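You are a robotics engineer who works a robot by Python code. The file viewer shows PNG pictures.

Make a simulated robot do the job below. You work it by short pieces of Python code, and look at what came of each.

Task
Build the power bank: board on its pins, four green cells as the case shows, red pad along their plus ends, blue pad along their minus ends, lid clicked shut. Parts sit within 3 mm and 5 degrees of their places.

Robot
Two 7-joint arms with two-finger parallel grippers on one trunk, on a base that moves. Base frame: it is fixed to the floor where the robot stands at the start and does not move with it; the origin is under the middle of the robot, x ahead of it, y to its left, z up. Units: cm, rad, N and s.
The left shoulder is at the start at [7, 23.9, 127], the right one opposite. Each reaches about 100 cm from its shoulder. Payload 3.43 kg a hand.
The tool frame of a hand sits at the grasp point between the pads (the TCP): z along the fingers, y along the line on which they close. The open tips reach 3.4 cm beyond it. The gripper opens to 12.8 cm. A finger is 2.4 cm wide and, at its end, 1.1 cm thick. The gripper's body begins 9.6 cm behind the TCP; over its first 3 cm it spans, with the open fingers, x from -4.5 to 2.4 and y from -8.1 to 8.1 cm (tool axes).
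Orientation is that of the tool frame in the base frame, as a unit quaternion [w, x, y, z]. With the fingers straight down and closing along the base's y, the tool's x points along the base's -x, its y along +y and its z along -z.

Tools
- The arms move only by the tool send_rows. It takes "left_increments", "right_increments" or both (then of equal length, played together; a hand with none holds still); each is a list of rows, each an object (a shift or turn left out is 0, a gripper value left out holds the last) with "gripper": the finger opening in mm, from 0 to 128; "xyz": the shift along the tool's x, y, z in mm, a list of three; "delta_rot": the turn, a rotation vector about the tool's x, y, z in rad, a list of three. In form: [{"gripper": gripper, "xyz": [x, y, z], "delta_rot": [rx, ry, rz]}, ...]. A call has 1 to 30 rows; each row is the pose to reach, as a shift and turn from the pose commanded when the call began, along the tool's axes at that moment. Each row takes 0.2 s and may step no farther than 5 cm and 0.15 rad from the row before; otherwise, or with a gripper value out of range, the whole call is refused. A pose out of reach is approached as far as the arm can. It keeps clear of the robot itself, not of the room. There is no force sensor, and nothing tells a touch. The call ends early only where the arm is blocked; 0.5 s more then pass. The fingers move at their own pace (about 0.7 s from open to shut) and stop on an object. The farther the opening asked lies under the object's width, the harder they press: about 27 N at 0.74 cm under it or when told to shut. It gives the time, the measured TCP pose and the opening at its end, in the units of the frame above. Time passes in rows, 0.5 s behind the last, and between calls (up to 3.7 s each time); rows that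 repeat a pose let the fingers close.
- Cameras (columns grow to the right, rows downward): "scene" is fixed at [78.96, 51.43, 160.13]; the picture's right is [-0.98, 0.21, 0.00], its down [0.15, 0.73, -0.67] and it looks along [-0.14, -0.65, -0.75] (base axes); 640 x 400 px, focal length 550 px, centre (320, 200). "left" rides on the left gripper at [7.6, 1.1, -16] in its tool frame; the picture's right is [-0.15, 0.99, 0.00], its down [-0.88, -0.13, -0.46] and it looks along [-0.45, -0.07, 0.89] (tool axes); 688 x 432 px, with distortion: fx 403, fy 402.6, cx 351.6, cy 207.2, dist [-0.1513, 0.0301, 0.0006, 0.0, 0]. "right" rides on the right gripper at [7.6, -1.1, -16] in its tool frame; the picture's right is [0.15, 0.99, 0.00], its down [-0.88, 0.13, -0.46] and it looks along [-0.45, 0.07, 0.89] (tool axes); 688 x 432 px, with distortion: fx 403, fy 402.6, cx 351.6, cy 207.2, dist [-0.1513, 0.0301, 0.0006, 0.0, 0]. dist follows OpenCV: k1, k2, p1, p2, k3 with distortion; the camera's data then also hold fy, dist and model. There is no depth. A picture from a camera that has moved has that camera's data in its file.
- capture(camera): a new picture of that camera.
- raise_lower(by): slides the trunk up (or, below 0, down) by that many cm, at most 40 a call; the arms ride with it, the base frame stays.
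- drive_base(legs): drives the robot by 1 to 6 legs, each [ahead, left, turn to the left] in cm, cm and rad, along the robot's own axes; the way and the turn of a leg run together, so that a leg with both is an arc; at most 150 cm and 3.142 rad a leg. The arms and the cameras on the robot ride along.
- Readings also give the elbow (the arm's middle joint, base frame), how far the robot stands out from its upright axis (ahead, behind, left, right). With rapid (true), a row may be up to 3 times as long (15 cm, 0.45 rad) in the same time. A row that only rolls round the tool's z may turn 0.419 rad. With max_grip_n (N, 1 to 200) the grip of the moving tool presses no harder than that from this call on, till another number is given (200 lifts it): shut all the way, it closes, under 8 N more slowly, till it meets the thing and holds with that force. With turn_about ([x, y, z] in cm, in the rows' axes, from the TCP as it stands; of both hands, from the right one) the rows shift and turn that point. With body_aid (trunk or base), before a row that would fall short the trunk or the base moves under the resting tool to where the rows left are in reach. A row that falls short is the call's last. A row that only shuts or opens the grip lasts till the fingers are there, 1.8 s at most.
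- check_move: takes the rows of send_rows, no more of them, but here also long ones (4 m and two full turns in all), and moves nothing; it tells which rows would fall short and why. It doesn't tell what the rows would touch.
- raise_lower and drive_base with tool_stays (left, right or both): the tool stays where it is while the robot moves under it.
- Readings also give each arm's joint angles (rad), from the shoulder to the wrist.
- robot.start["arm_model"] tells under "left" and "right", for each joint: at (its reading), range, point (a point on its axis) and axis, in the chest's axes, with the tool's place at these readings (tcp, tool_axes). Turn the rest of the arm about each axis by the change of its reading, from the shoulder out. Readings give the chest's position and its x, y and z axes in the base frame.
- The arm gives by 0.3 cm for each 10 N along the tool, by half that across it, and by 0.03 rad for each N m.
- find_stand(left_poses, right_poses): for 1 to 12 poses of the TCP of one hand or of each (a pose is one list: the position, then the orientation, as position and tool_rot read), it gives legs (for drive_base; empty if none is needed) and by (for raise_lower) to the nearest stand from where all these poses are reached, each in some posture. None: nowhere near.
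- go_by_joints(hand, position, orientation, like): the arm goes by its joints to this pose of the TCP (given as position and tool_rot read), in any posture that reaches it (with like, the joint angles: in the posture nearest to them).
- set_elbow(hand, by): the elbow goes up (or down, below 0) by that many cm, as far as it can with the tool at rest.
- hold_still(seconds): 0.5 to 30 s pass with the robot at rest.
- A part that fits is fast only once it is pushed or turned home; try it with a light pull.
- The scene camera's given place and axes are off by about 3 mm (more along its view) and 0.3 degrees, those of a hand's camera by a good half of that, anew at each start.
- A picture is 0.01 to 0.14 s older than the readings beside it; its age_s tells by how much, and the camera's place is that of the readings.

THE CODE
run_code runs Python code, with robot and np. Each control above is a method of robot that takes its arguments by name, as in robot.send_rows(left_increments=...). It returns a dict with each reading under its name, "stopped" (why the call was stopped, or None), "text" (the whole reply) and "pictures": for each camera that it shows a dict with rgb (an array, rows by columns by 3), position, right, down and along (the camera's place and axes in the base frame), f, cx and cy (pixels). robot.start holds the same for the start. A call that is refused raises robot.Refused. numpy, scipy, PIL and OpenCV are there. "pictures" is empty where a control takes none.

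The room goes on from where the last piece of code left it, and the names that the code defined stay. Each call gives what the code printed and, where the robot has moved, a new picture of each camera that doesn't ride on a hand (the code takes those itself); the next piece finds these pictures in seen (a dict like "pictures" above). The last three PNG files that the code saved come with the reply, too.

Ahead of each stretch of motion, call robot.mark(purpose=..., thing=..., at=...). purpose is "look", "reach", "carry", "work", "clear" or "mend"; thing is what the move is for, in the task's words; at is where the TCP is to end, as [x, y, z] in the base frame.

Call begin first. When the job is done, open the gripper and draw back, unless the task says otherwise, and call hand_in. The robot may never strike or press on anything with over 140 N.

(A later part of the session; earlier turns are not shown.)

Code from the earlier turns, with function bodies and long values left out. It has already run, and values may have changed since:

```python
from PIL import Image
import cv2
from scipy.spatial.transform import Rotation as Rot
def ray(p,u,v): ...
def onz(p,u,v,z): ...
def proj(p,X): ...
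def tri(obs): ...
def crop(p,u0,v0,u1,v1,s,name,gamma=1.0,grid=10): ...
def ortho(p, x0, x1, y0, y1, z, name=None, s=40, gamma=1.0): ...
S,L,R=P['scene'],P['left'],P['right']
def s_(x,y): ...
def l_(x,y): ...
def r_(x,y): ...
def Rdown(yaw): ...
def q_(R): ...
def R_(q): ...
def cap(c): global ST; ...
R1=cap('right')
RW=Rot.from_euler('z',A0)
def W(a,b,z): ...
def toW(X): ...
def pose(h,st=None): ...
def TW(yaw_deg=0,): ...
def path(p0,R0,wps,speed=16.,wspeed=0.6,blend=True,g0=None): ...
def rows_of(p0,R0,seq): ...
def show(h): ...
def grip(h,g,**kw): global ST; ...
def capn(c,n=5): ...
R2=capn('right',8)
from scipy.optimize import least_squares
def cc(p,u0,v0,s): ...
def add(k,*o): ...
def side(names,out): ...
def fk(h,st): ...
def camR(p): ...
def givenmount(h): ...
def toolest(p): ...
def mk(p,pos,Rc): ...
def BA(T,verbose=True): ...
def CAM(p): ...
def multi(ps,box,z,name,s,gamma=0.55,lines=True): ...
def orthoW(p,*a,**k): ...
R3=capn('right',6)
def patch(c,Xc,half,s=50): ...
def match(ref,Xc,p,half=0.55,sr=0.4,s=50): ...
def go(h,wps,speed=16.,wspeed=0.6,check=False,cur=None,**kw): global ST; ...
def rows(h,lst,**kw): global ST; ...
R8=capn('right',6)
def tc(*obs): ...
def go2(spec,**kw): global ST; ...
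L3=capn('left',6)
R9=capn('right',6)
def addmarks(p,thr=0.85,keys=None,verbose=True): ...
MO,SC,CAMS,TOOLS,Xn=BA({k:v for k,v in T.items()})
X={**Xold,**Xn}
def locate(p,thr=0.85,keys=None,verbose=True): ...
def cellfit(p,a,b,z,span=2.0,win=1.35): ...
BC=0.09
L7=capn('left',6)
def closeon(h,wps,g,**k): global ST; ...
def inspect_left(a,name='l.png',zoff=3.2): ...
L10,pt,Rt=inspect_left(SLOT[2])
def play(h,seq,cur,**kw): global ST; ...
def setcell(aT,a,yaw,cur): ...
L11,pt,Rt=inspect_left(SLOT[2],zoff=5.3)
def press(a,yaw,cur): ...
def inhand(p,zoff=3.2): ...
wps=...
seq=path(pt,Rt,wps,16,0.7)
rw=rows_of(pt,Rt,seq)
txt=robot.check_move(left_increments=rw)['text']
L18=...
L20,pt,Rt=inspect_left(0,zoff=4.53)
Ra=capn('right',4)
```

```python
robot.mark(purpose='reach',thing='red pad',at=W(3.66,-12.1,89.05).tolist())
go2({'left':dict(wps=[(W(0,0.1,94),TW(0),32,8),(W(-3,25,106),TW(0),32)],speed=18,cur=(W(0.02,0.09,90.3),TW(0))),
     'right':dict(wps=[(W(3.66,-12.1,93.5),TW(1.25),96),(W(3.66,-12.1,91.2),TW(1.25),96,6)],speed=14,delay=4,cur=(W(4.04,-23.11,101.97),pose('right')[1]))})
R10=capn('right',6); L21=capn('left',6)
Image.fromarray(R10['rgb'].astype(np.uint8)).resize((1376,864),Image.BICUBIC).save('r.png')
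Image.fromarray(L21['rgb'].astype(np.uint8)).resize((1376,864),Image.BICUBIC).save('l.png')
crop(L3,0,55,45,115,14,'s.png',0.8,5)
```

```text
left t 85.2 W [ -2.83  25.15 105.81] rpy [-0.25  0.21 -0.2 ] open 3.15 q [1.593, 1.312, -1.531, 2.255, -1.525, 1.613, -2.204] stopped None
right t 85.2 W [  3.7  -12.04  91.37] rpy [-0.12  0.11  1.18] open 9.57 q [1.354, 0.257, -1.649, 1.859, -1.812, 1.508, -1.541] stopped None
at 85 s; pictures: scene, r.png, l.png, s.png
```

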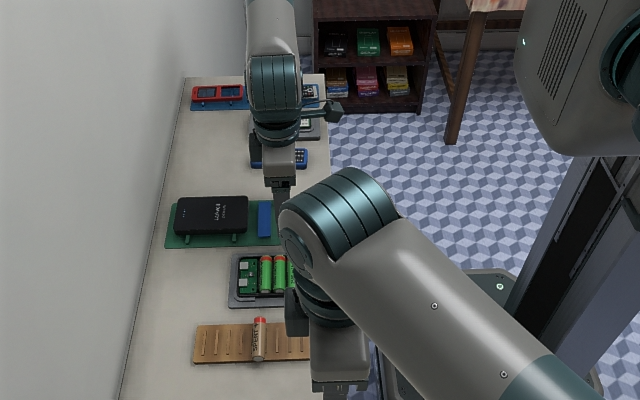

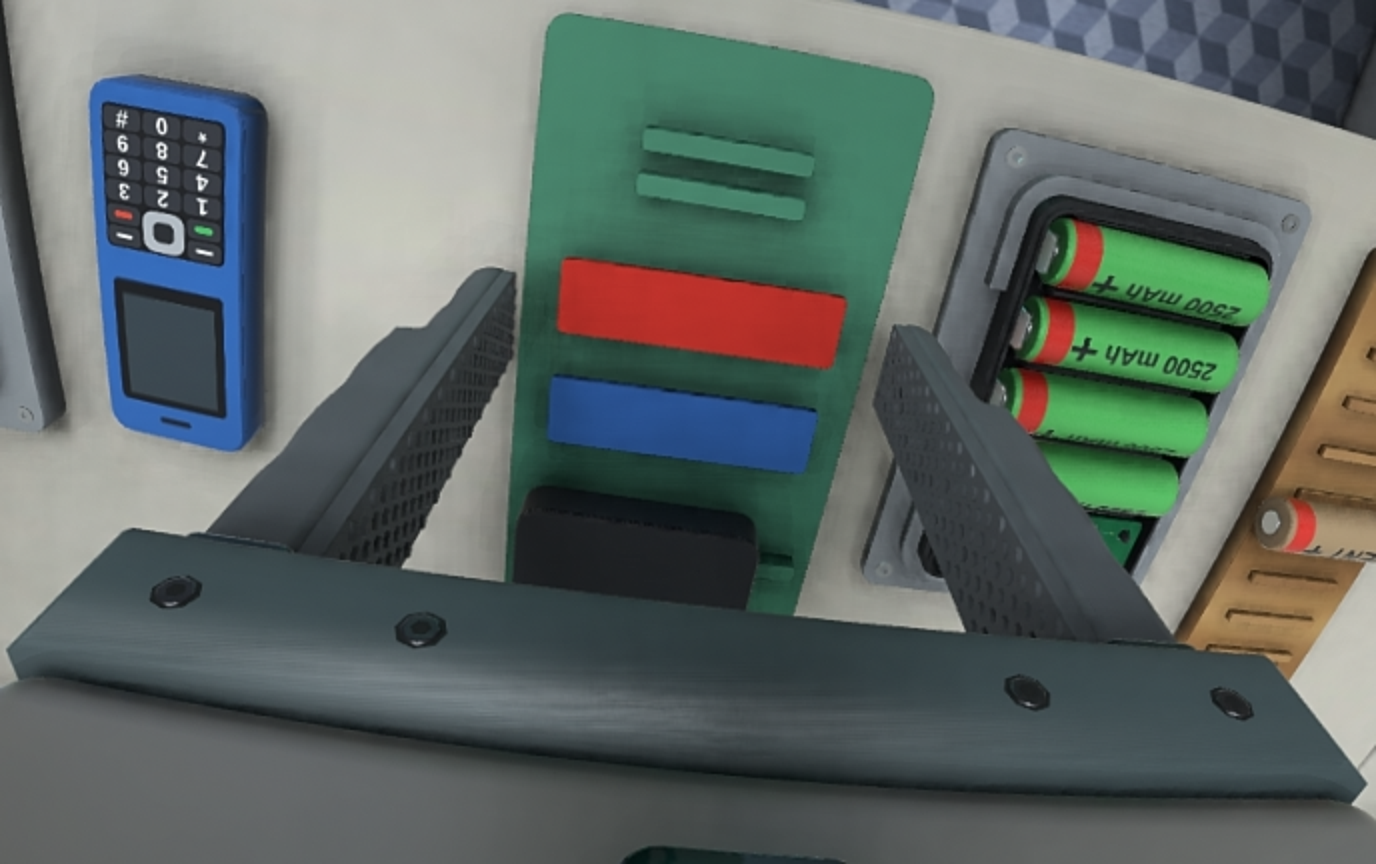

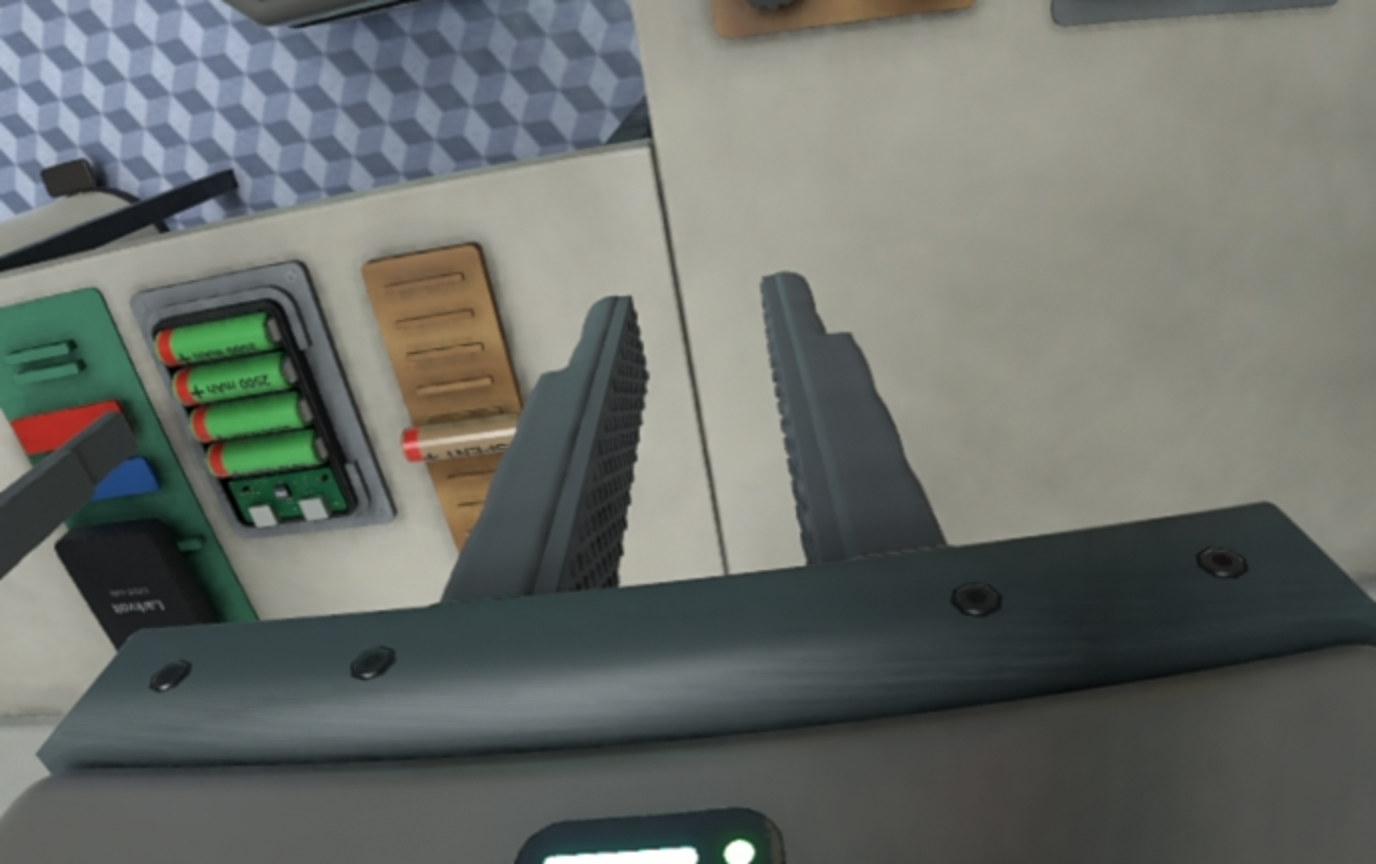

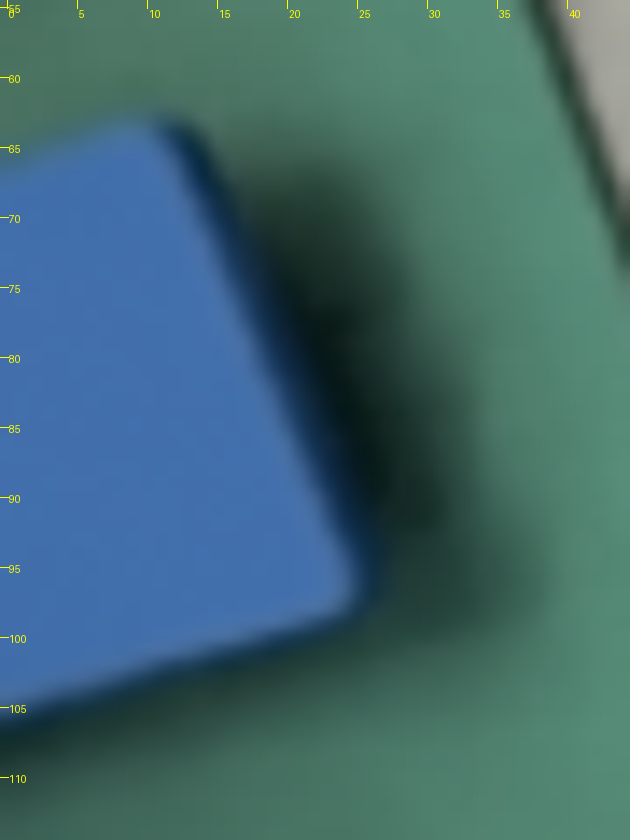

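```python
X['scr f-']=W(11.77,-4.44,85.45)
SCR=['scr n+','scr n-','scr f+','scr f-']
def ring(p,k,sr=0.35,s=50):
    c=CAM(p); half=0.42
    def gm(im):
        im=cv2.GaussianBlur(im,(0,0),1.5); return np.hypot(*np.gradient(im)).astype(np.float32)
    t=gm(patch(CAM(R2),X['scr n+'],half,s)); t=(t+t[::-1,::-1]+t.T+t.T[::-1,::-1])/4
    im=gm(patch(c,X[k],half+sr,s))
    m=cv2.matchTemplate(im,np.ascontiguousarray(t),cv2.TM_CCOEFF_NORMED); i,j=np.unravel_index(m.argmax(),m.shape)
    if min(i,j)==0 or max(i,j)==m.shape[0]-1: return 0,None,None
    n=(m.shape[0]-1)/2; d=np.array([(i-n)/s,(j-n)/s,0])
    return float(m[i,j]),d,proj(c,X[k]+RW.apply(d))[0]
def locate2(p,thr=0.5,extra=(),verbose=True):
    CAMS.pop(id(p),None); obs=list(extra)
    for k in SCR:
        sc,d,uv=ring(p,k)
        if verbose and d is not None: print(' ',k,round(sc,2),d[:2])
        if sc>thr: obs.append((X[k],uv))
    pt0,Rt0=toolest(p); t,Rm=MO[p['cam']]
    def f(x):
        Rt=Rt0*Rot.from_rotvec(x[3:]); c=mk(p,pt0+x[:3]+Rt.apply(t),Rt*Rm)
        r=list(x[:3]/0.08)+list(x[3:]/0.0013)
        for Xk,uv in obs: r+=list((proj(c,Xk)[0]-uv)/0.4)
        return np.array(r)
    s=least_squares(f,np.zeros(6),loss='soft_l1'); x=s.x
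    Rt=Rt0*Rot.from_rotvec(x[3:]); pt=pt0+x[:3]
    CAMS[id(p)]=mk(p,pt+Rt.apply(t),Rt*Rm); TOOLS[id(p)]=(pt,Rt)
    e=(RW.inv()*Rt*Rot.from_quat([0,1,0,0]).inv()).as_euler('xyz',degrees=True)
    if verbose: print('located',len(obs),toW(pt).round(3),e.round(2),'corr',RW.inv().apply(x[:3]).round(2),'rms',np.sqrt(np.mean(s.fun**2)).round(2))
    return pt,Rt
for p in (R2,R8,L3,L7,L10,L11,L18):
    print([(k,round(ring(p,k)[0],2),None if ring(p,k)[1] is None else ring(p,k)[1][:2].tolist()) for k in SCR])
pt,Rt=locate2(R10)
def padfit(p,col,z,box,s=60):
    I=np.array(orthoW(CAM(p),*box,z,None,s)).astype(float)
    m=(I[...,0]-I[...,1]>45)&(I[...,0]>1.8*I[...,1]) if col=='red' else (I[...,2]-I[...,1]>12)&(I[...,2]>1.8*I[...,0])
    m=cv2.morphologyEx(m.astype(np.uint8),cv2.MORPH_OPEN,np.ones((5,5),np.uint8))
    cs,_=cv2.findContours(m,cv2.RETR_EXTERNAL,cv2.CHAIN_APPROX_NONE); c=max(cs,key=cv2.contourArea)
    pts=np.stack([box[1]-(c[:,0,1]+.5)/s,box[3]-(c[:,0,0]+.5)/s],1).astype(np.float32)
    bx=cv2.boxPoints(cv2.minAreaRect(pts)); e1=bx[1]-bx[0];e2=bx[2]-bx[1]
    if np.linalg.norm(e1)<np.linalg.norm(e2): e1,e2=e2,e1
    ang=(np.degrees(np.arctan2(e1[1],e1[0]))+45)%180-45
    print(col,'centre',bx.mean(0).round(2),'size',round(float(np.linalg.norm(e1)),2),round(float(np.linalg.norm(e2)),2),'dir',round(float(ang),1))
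    return bx.mean(0),ang
cr,ar=padfit(R10,'red',85.98,(1,10,-18,-6)); cb,ab=padfit(R10,'blue',85.98,(1,10,-18,-6))
padfit(R2,'red',85.98,(1,10,-18,-6));padfit(R9,'red',85.98,(1,10,-18,-6));padfit(R1,'red',85.98,(1,10,-18,-6))
```

```text
[('scr n+', 0.77, [0.0, 0.04]), ('scr n-', 0, None), ('scr f+', 0.69, [0.0, 0.0]), ('scr f-', 0.49, [0.1, 0.32])]
[('scr n+', 0, None), ('scr n-', 0, None), ('scr f+', 0.33, [-0.08, -0.08]), ('scr f-', 0, None)]
[('scr n+', 0, None), ('scr n-', 0, None), ('scr f+', 0.5, [0.04, 0.02]), ('scr f-', 0.6, [0.04, 0.14])]
[('scr n+', 0, None), ('scr n-', 0.47, [0.06, 0.0]), ('scr f+', 0.67, [0.04, -0.06]), ('scr f-', 0.66, [-0.04, -0.08])]
[('scr n+', 0.73, [-0.06, 0.02]), ('scr n-', 0.57, [-0.04, 0.12]), ('scr f+', 0.67, [0.02, 0.0]), ('scr f-', 0.47, [0.06, 0.04])]
[('scr n+', 0.74, [-0.06, 0.02]), ('scr n-', 0.58, [0.0, 0.04]), ('scr f+', 0.65, [0.0, -0.02]), ('scr f-', 0.47, [-0.06, 0.02])]
[('scr n+', 0.73, [0.02, 0.06]), ('scr n-', 0.72, [0.02, 0.08]), ('scr f+', 0, None), ('scr f-', 0, None)]
  scr n+ 0.57 [0.04 0.06]
  scr n- 0.61 [0.08 0.08]
  scr f+ 0.38 [ 0.   -0.24]
  scr f- 0.6 [0.02 0.06]
located 3 [  3.584 -12.119  91.442] [-0.15  0.07  1.2 ] corr [-0.05 -0.08  0.02] rms 0.58
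red centre [  3.6  -12.14] size 7.97 2.25 dir 91.0
blue centre [  7.19 -12.14] size 8.02 2.34 dir 91.1
red centre [  3.62 -12.04] size 7.96 2.22 dir 91.1
red centre [  3.63 -12.17] size 8.0 2.25 dir 90.9
red centre [  3.62 -12.19] size 7.99 2.25 dir 91.1
at 85 s; pictures: none, as the robot has not moved
```

```python
closeon('right',[(W(3.6,-12.14,88.95),TW(1.05),90,5)],72,cur=(pt,Rt),kw=dict(max_grip_n=12))
R11=capn('right',6); pt,Rt=locate2(R11)
crop(R11,240,110,470,240,5,'r.png',0.8,10)
cr,ar=padfit(R11,'red',85.98,(1,10,-18,-6))
La=capn('left',6); crop(La,0,170,120,280,8,'l.png',0.8,10)
```

```text
right t 87.6 W [  3.67 -12.08  88.86] rpy [-0.23 -0.02  0.84] open 7.91 q [1.319, 0.253, -1.674, 1.834, -1.854, 1.478, -1.548] stopped None
  scr n+ 0.5 [0.1 0. ]
  scr n- 0.52 [ 0.12 -0.08]
  scr f+ 0.45 [0.12 0.02]
  scr f- 0.39 [ 0.  -0.1]
located 2 [  3.624 -11.939  88.807] [-0.23 -0.02  0.86] corr [-0.1   0.09 -0.07] rms 0.79
red centre [  3.56 -11.94] size 7.95 2.25 dir 90.5
at 88 s; pictures: scene, r.png, l.png
```

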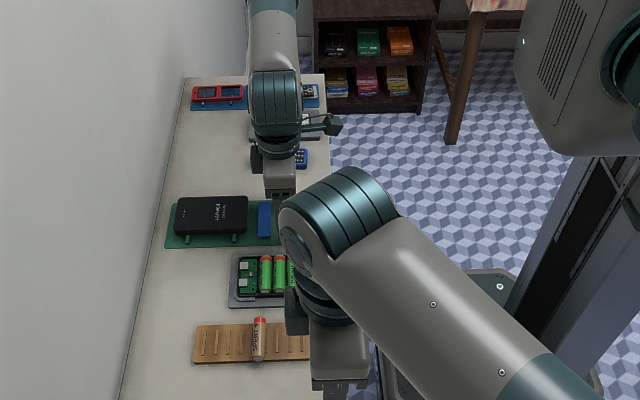

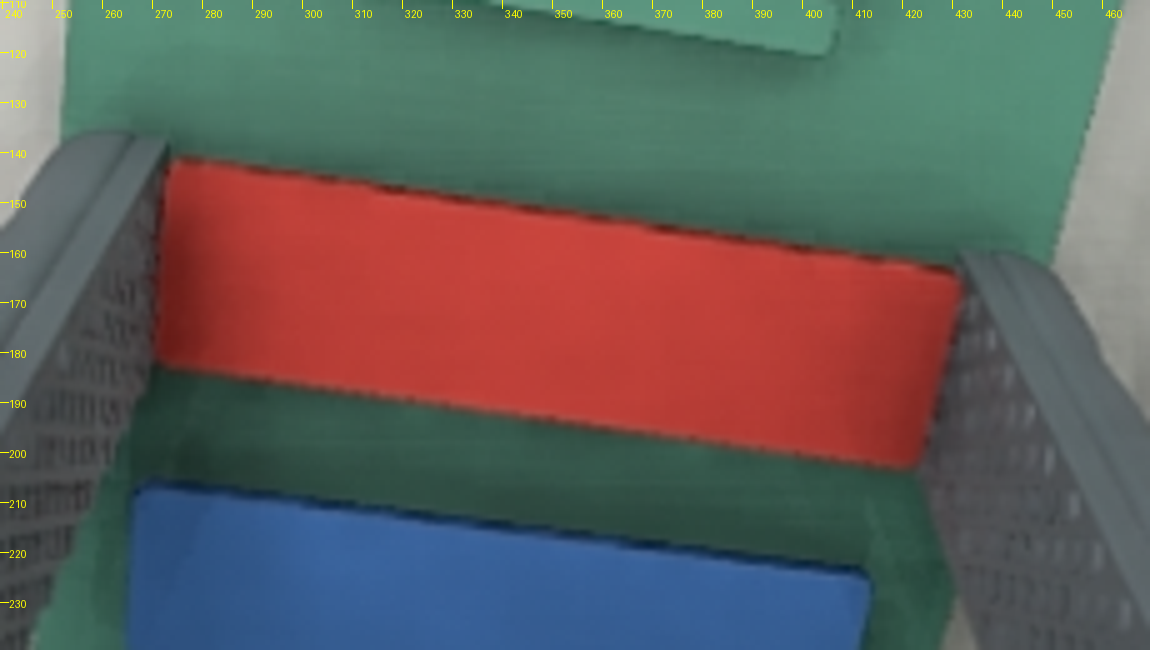

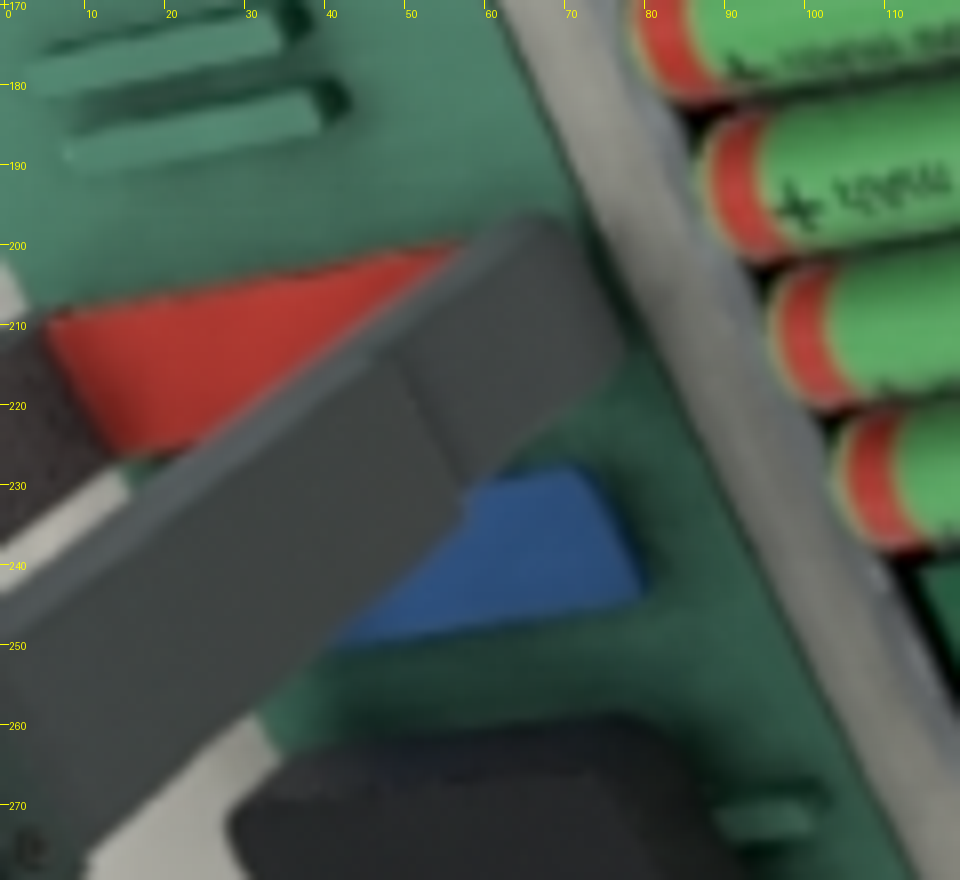

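```python
PA=3.27; PB=2.05
wps=[(W(3.62,-12.0,92.2),TW(0.86),None,7),(W(PA,BC-PB-0.04,92.8),TW(-89.7)),(W(PA,BC-PB-0.04,91.5),TW(-89.7),None,5)]
go('right',wps,wspeed=0.7,check=True)
robot.mark(purpose='carry',thing='red pad',at=W(PA,BC-PB,90.55).tolist())
go('right',wps,wspeed=0.7,cur=(W(3.64,-12.02,88.86),Rt))
R12=capn('right',6); pt,Rt=locate2(R12)
crop(R12,200,20,520,270,4,'r.png',0.7,10)
padfit(R12,'red',pt[2]-2.87,(-2,9,-4.5,1))
multi([R12],(-3,13,-5.5,5.5),87.2,'s.png',60,0.7)
```

```text
17 every row is in reach
right t 91.4 W [ 3.12 -2.11 91.59] rpy [ 1.600e-01  1.000e-02 -8.951e+01] open 7.92 q [1.25, 0.026, -1.52, 1.663, -1.894, 1.637, 0.038] stopped None
  scr n+ 0.6 [-0.02 -0.14]
  scr f+ 0.61 [-0.02 -0.16]
located 2 [ 3.233 -1.979 91.576] [  0.15   0.   -89.48] corr [ 0.02  0.15 -0.  ] rms 0.61
red centre [ 3.29 -1.92] size 7.83 2.23 dir 0.0
at 91 s; pictures: scene, r.png, s.png
```

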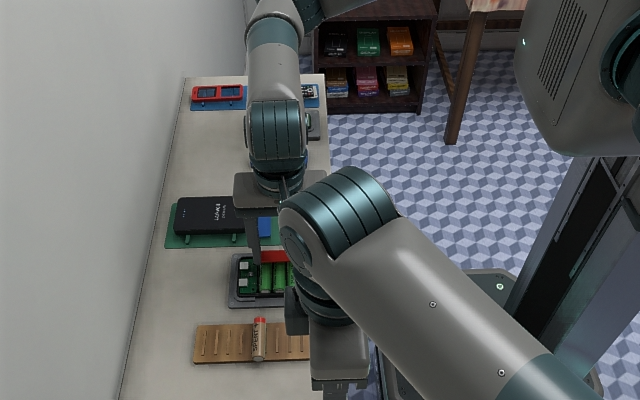

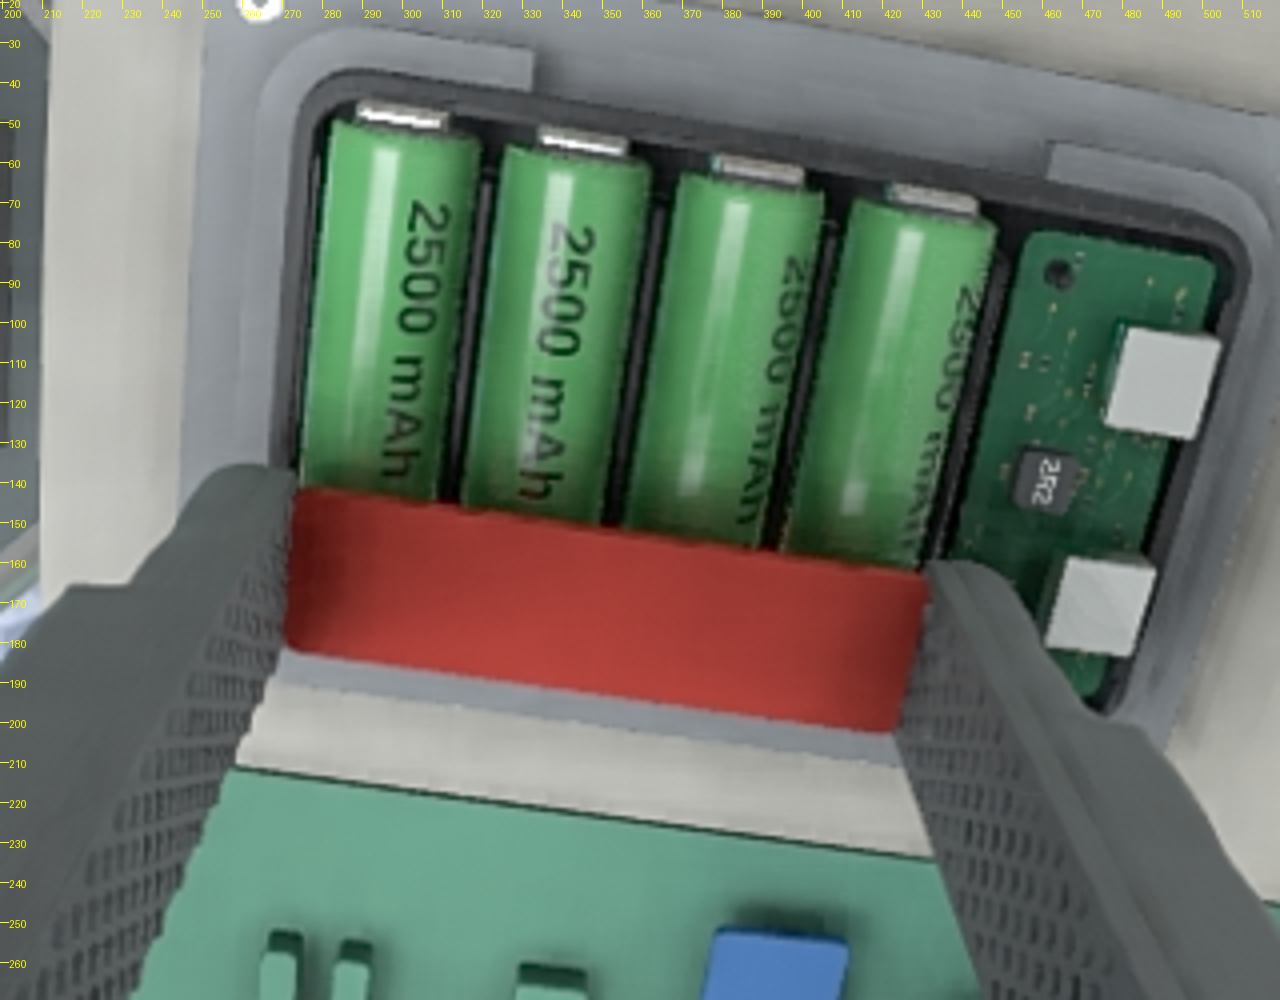

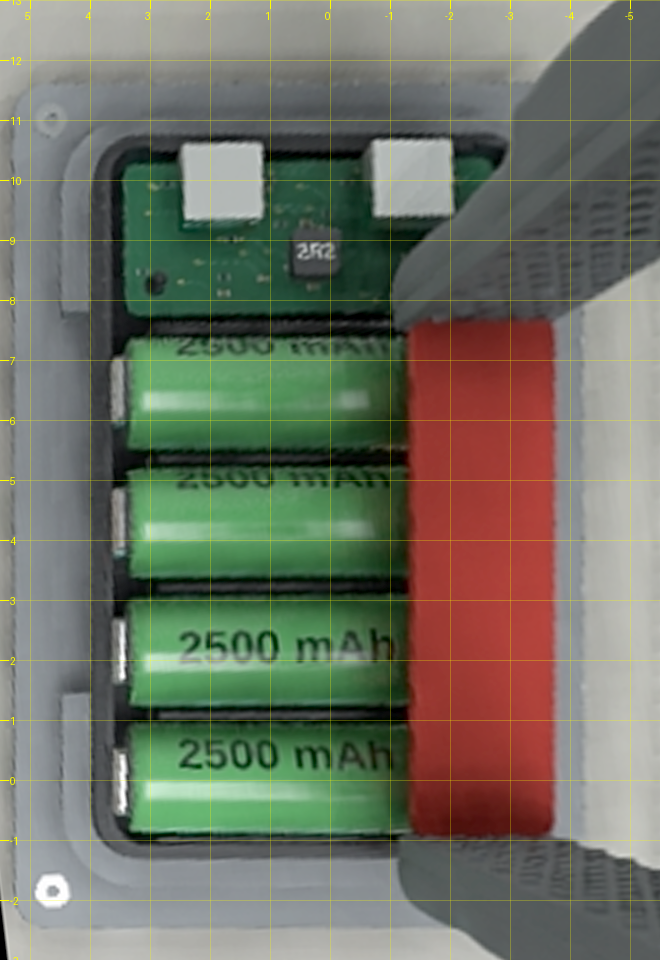

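```python
def setpad(thing,tgt,yaw,cur,zrel):
    Rk=TW(yaw); a,b=tgt
    go('right',[(W(a,b,zrel+0.35),Rk,None,2.5),(W(a,b,zrel),Rk,None,1.5)],cur=cur)
    robot.mark(purpose='clear',thing=thing,at=W(a,b,92.5).tolist())
    seq=[(W(a,b,zrel+0.05),Rk,79.),(W(a,b,zrel+0.1),Rk,84.),(W(a,b,zrel+0.12),Rk,88.),(W(a,b,zrel+0.3),Rk,90.),(W(a,b,zrel+0.9),Rk,92.),(W(a,b,zrel+1.7),Rk,94.),(W(a,b,zrel+2.1),Rk,96.)]
    play('right',seq,(W(a,b,zrel),Rk))
setpad('red pad',(3.24,-2.0),-89.5,(pt,Rt),90.45)
R13=capn('right',6); pt,Rt=locate2(R13)
padfit(R13,'red',87.68,(-2,9,-4.5,1))
multi([R13],(-3,13,-5.5,5.5),87.5,'s.png',60,0.7)
La=capn('left',6); crop(La,50,120,210,280,6,'l.png',0.8,10)
```

```text
right t 92.6 W [ 3.24 -2.02 90.74] rpy [  0.24   0.1  -89.51] open 7.94 q [1.239, 0.026, -1.531, 1.656, -1.908, 1.625, 0.033] stopped None
right t 94.8 W [ 3.42 -2.07 92.45] rpy [-3.000e-02  3.200e-01 -8.959e+01] open 9.56 q [1.26, 0.03, -1.508, 1.669, -1.876, 1.644, 0.038] stopped None
  scr n+ 0.61 [ 0.1 -0.1]
  scr n- 0.58 [ 0.18 -0.08]
  scr f+ 0.61 [ 0.06 -0.12]
located 3 [ 3.336 -2.002 92.495] [-7.000e-02  3.100e-01 -8.951e+01] corr [-0.09  0.11  0.06] rms 1.05
red centre [ 3.24 -1.91] size 8.01 2.24 dir 0.5
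at 95 s; pictures: scene, s.png, l.png
```

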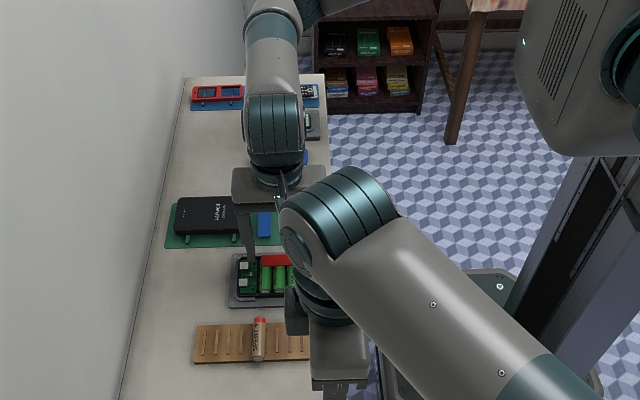

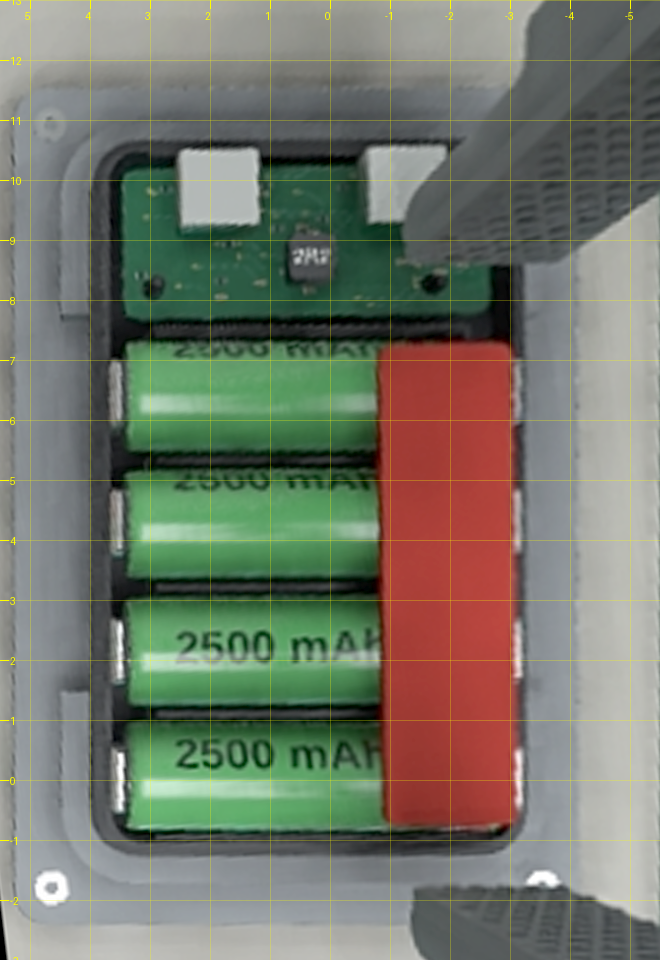

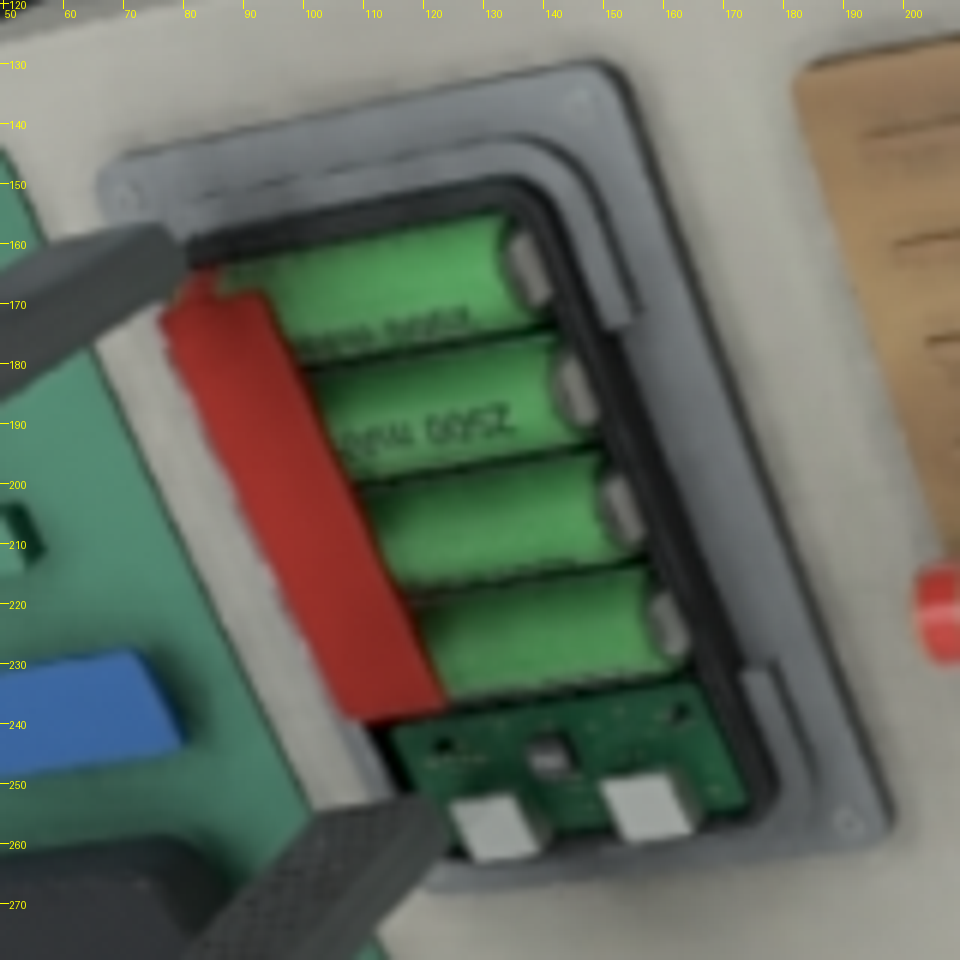

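```python
robot.mark(purpose='reach',thing='blue pad',at=W(7.2,-12.14,89.0).tolist())
closeon('right',[(W(3.4,-2.1,93.3),TW(-89.5),96,7),(W(7.2,-12.14,92.6),TW(1.1),96),(W(7.2,-12.14,88.98),TW(1.1),91,5)],72,cur=(pt,Rt),wspeed=0.7,kw=dict(max_grip_n=12))
R14=capn('right',6); pt,Rt=locate2(R14)
crop(R14,240,110,470,240,5,'r.png',0.8,10)
cb,ab=padfit(R14,'blue',85.98,(4,10,-18,-6))
```

```text
right t 100.0 W [  7.02 -12.26  88.98] rpy [-0.12  0.11  1.07] open 7.93 q [1.333, 0.248, -1.663, 1.737, -1.827, 1.464, -1.646] stopped None
  scr n- 0.65 [ 0.02 -0.02]
  scr f+ 0.34 [-0.06 -0.16]
located 1 [  6.987 -12.207  89.017] [-0.13  0.    1.07] corr [-0.02  0.01  0.01] rms 0.11
blue centre [  7.17 -12.23] size 8.06 2.32 dir 91.6
at 100 s; pictures: scene, r.png
```

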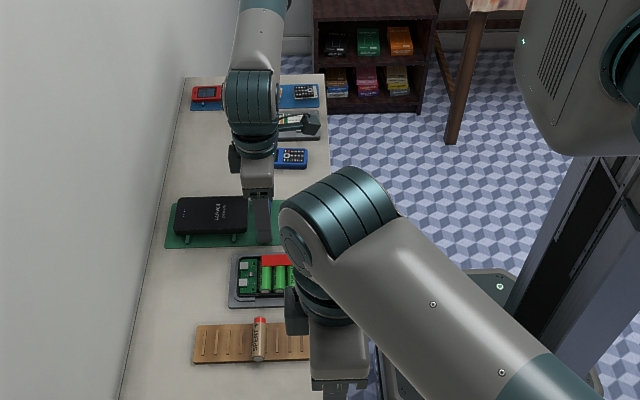

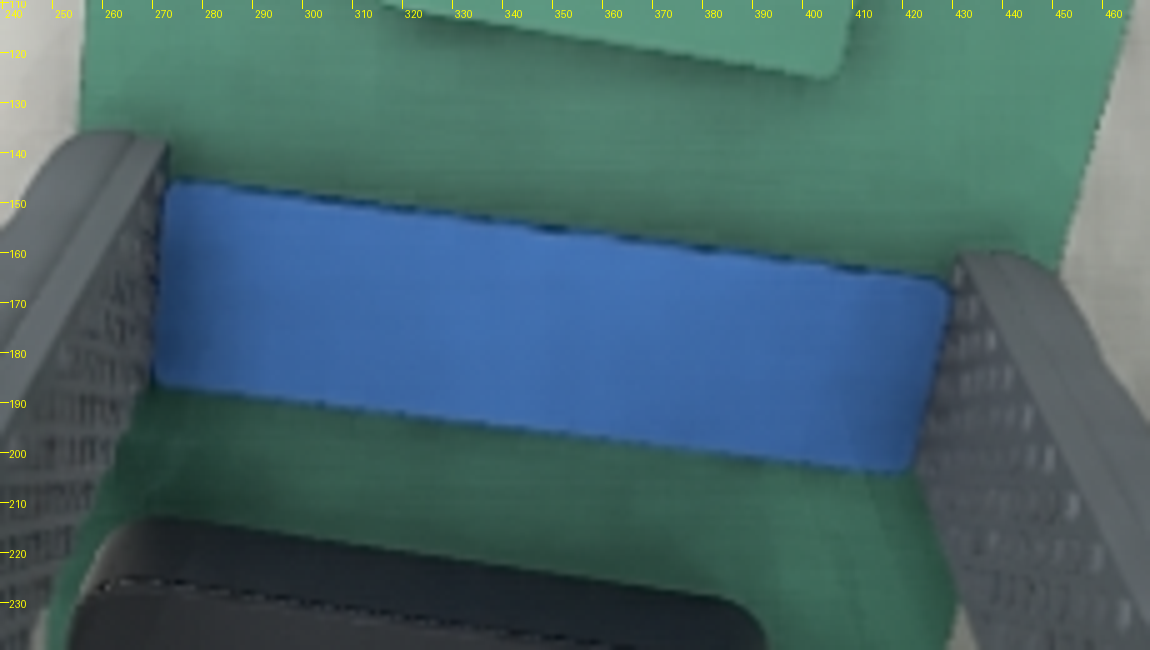

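```python
wps=[(W(7.0,-12.2,92.3),TW(1.07),None,7),(W(PA,2.37,93.0),TW(-90.3)),(W(PA,2.37,91.6),TW(-90.3),None,5)]
go('right',wps,wspeed=0.7,check=True)
robot.mark(purpose='carry',thing='blue pad',at=W(PA,2.37,90.7).tolist())
go('right',wps,wspeed=0.7,cur=(pt,Rt))
R15=capn('right',6); pt,Rt=locate2(R15)
crop(R15,200,60,520,310,4,'r.png',0.7,10)
cb,ab=padfit(R15,'blue',pt[2]-3.04,(-2,9,0,5))
multi([R15],(-3,13,-5.5,5.5),87.5,'s.png',60,0.7)
```

```text
18 every row is in reach
right t 104.0 W [ 3.31  2.38 91.6 ] rpy [ 7.000e-02  9.000e-02 -9.008e+01] open 7.93 q [1.246, -0.075, -1.522, 1.539, -1.901, 1.628, 0.03] stopped None
  scr n+ 0.54 [ 0.   -0.12]
  scr n- 0.54 [ 0.04 -0.08]
  scr f+ 0.7 [ 0.04 -0.1 ]
  scr f- 0.48 [0.06 0.04]
located 3 [ 3.283  2.43  91.615] [ 2.000e-02  3.000e-02 -9.013e+01] corr [-0.02  0.1  -0.01] rms 0.6
blue centre [3.27 2.24] size 7.99 2.34 dir 0.4
at 104 s; pictures: scene, r.png, s.png
```

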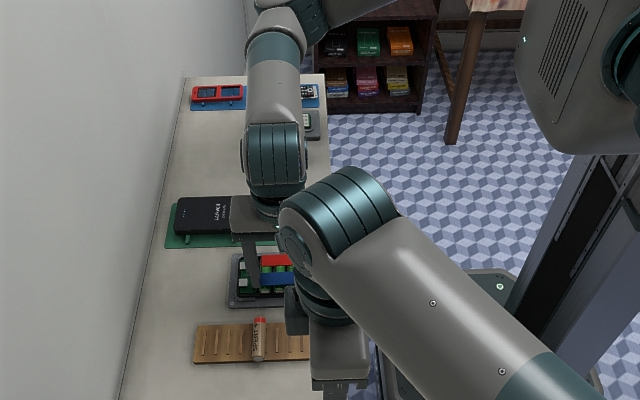

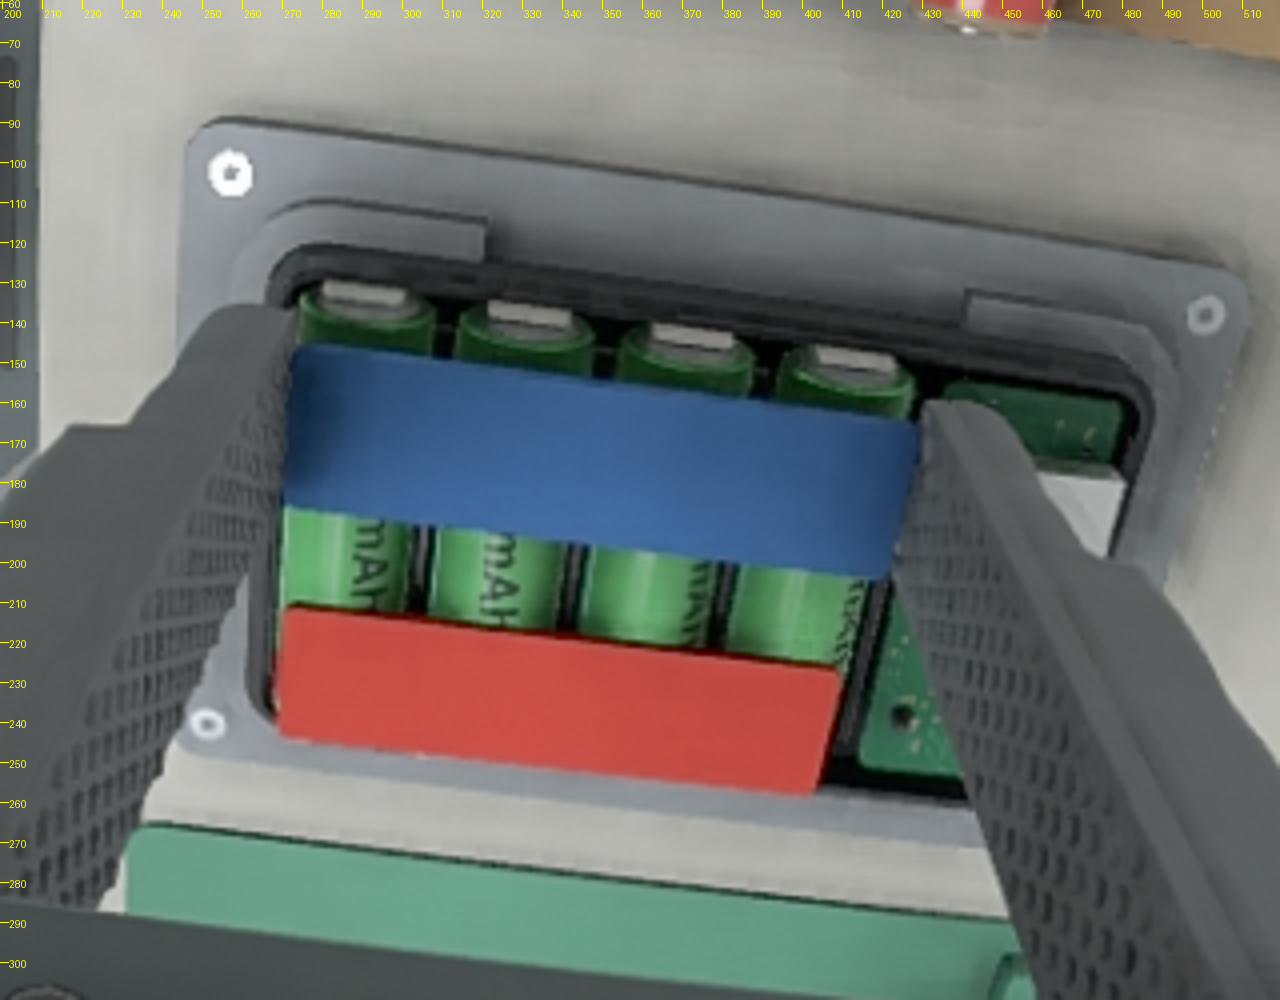

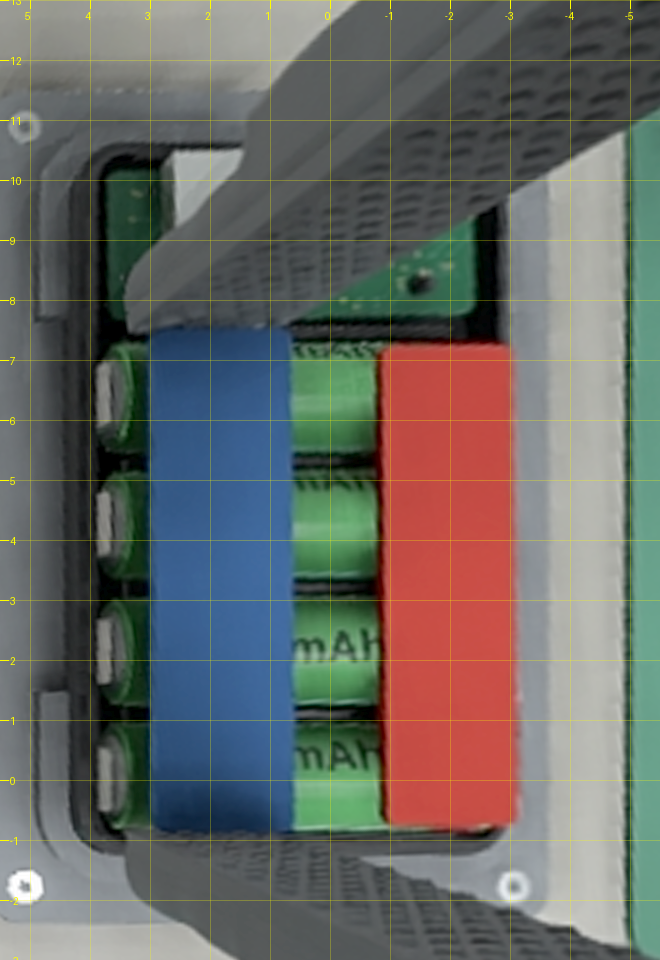

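```python
setpad('blue pad',(3.28,2.385),-90.4,(pt,Rt),90.55)
R16=capn('right',6); pt,Rt=locate2(R16)
padfit(R16,'red',87.68,(-2,9,-4.5,1));padfit(R16,'blue',87.68,(-2,9,0,5))
multi([R16],(-3,13,-5.5,5.5),87.5,'s.png',60,0.7)
La=capn('left',6); locate2(La)
multi([S,R1,L3,R9],(9,25,-18,-6.5),87.5,'l.png',33,0.5)
crop(L3,0,120,140,315,5,'r.png',0.5,10)
```

```text
right t 105.1 W [ 3.35  2.36 90.73] rpy [-3.20e-01 -3.00e-02 -9.04e+01] open 7.93 q [1.236, -0.077, -1.531, 1.525, -1.908, 1.618, 0.026] stopped None
right t 107.5 W [ 3.43  2.41 92.55] rpy [  0.26  -0.22 -90.49] open 9.6 q [1.26, -0.079, -1.515, 1.545, -1.89, 1.642, 0.044] stopped None
  scr n+ 0.53 [ 0.02 -0.12]
  scr n- 0.75 [ 0.02 -0.1 ]
  scr f+ 0.71 [ 0.04 -0.1 ]
  scr f- 0.41 [-0.26  0.32]
located 3 [ 3.418  2.415 92.555] [  0.28  -0.25 -90.56] corr [-0.03  0.1  -0.02] rms 0.45
red centre [ 3.2  -1.86] size 8.05 2.24 dir 0.6
blue centre [3.35 2.23] size 7.99 2.32 dir -0.5
  scr n+ 0.55 [-0.04  0.02]
  scr n- 0.43 [0.   0.08]
  scr f+ 0.46 [-0.28 -0.1 ]
located 1 [ -2.851  25.037 105.772] [-0.27  0.12 -0.23] corr [ 0.03 -0.01  0.01] rms 0.15
at 108 s; pictures: scene, s.png, l.png, r.png
```

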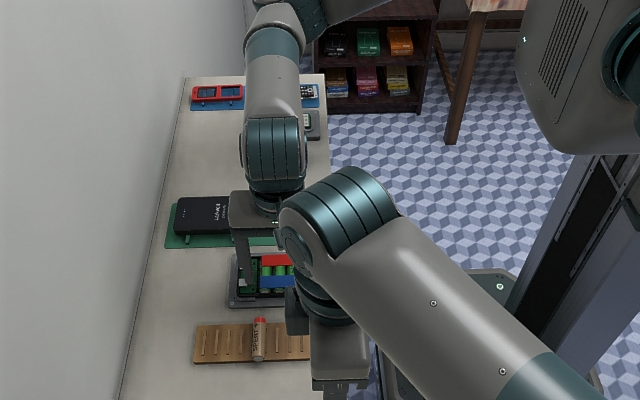

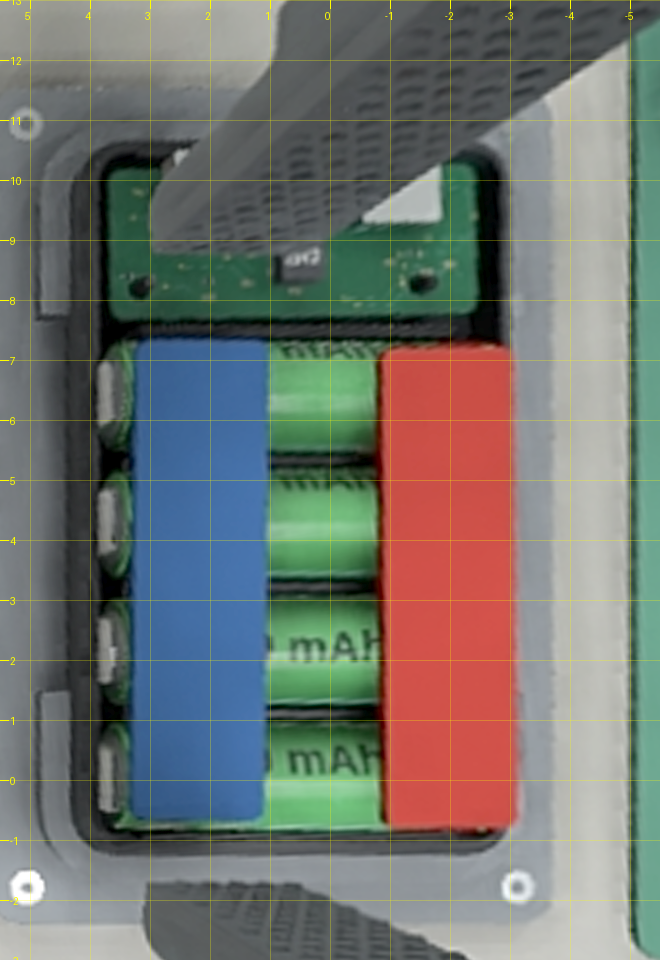

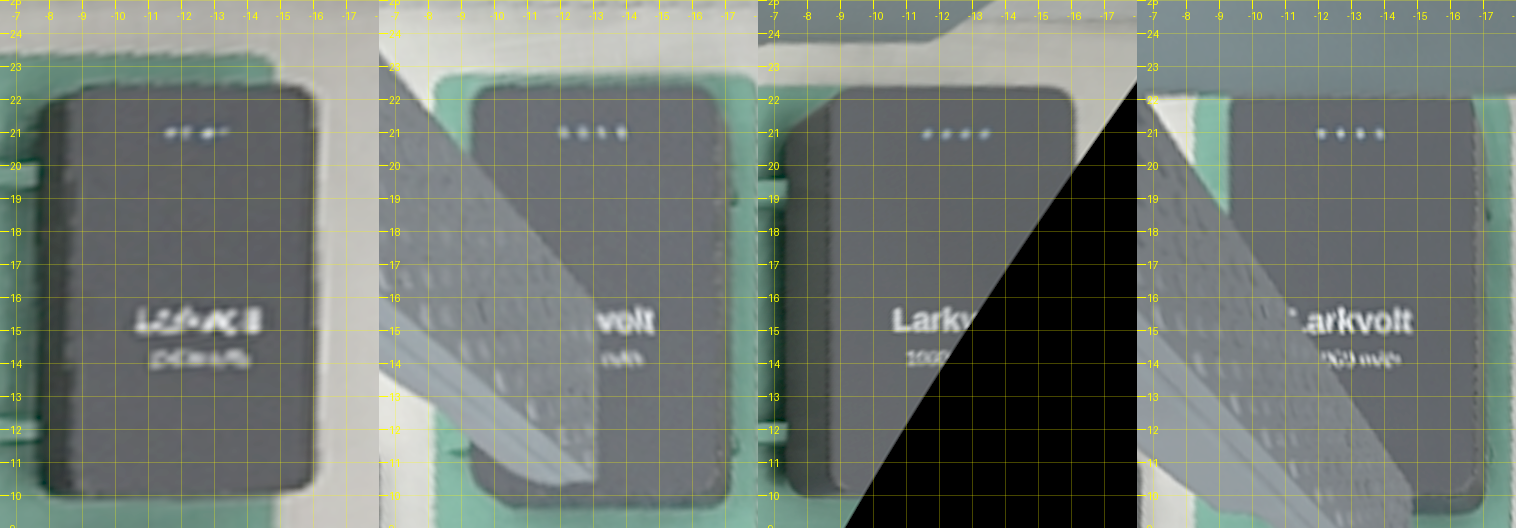

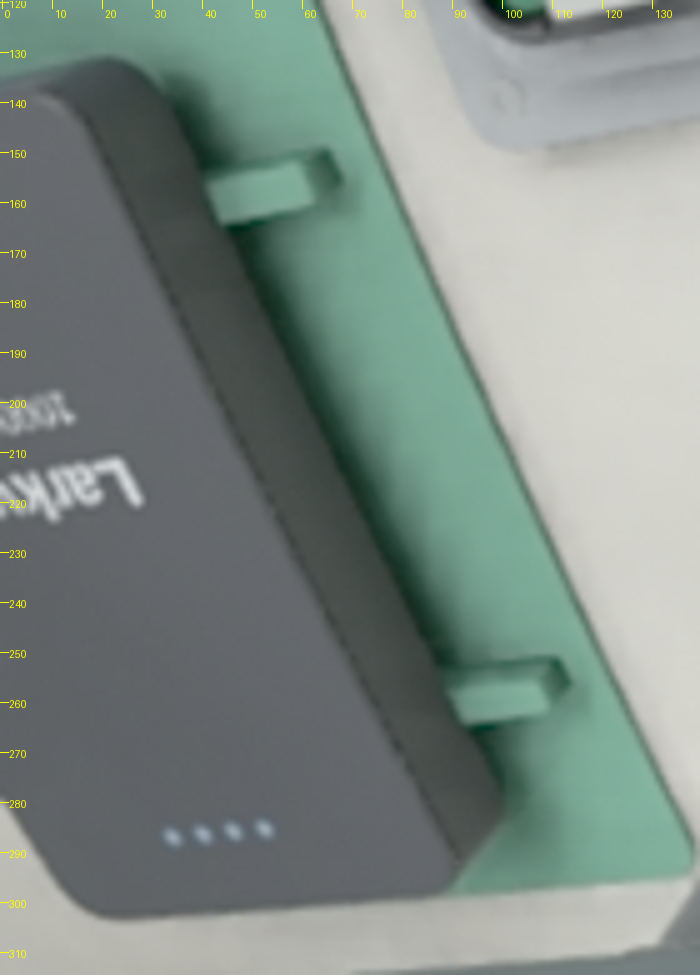

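```python
wps=[(W(3.6,2.2,93.5),TW(-90),96,7),(W(16.3,-12.88,93.2),TW(0),96),(W(16.3,-12.88,92.0),TW(0),96,5)]
go('right',wps,wspeed=0.7,check=True)
robot.mark(purpose='reach',thing='lid',at=W(16.3,-12.88,89.6).tolist())
go('right',wps,wspeed=0.7,cur=(pt,Rt))
R17=capn('right',6); pt,Rt=locate2(R17)
Image.fromarray(R17['rgb'].astype(np.uint8)).resize((1376,864),Image.BICUBIC).save('r.png')
multi([R17],(9,23.5,-18,-7.5),87.18,'s.png',70,0.6)
La=capn('left',6); locate2(La); crop(La,50,120,210,280,6,'l.png',0.8,10)
```

```text
16 every row is in reach
right t 111.1 W [ 16.24 -12.89  92.01] rpy [ 0.21  0.25 -0.08] open 9.6 q [1.375, 0.213, -1.599, 1.445, -1.751, 1.475, -1.894] stopped None
  scr f+ 0.52 [0.04 0.  ]
  scr f- 0.38 [0.06 0.  ]
located 1 [ 16.195 -12.898  92.016] [ 0.27  0.23 -0.11] corr [-0.03  0.   -0.  ] rms 0.16
  scr n+ 0.61 [-0.02  0.02]
  scr f+ 0.17 [-0.14  0.16]
  scr f- 0.35 [ 0.3  -0.24]
located 1 [ -2.858  25.027 105.77 ] [-0.27  0.12 -0.23] corr [ 0.01 -0.01  0.01] rms 0.09
at 111 s; pictures: scene, r.png, s.png, l.png
```

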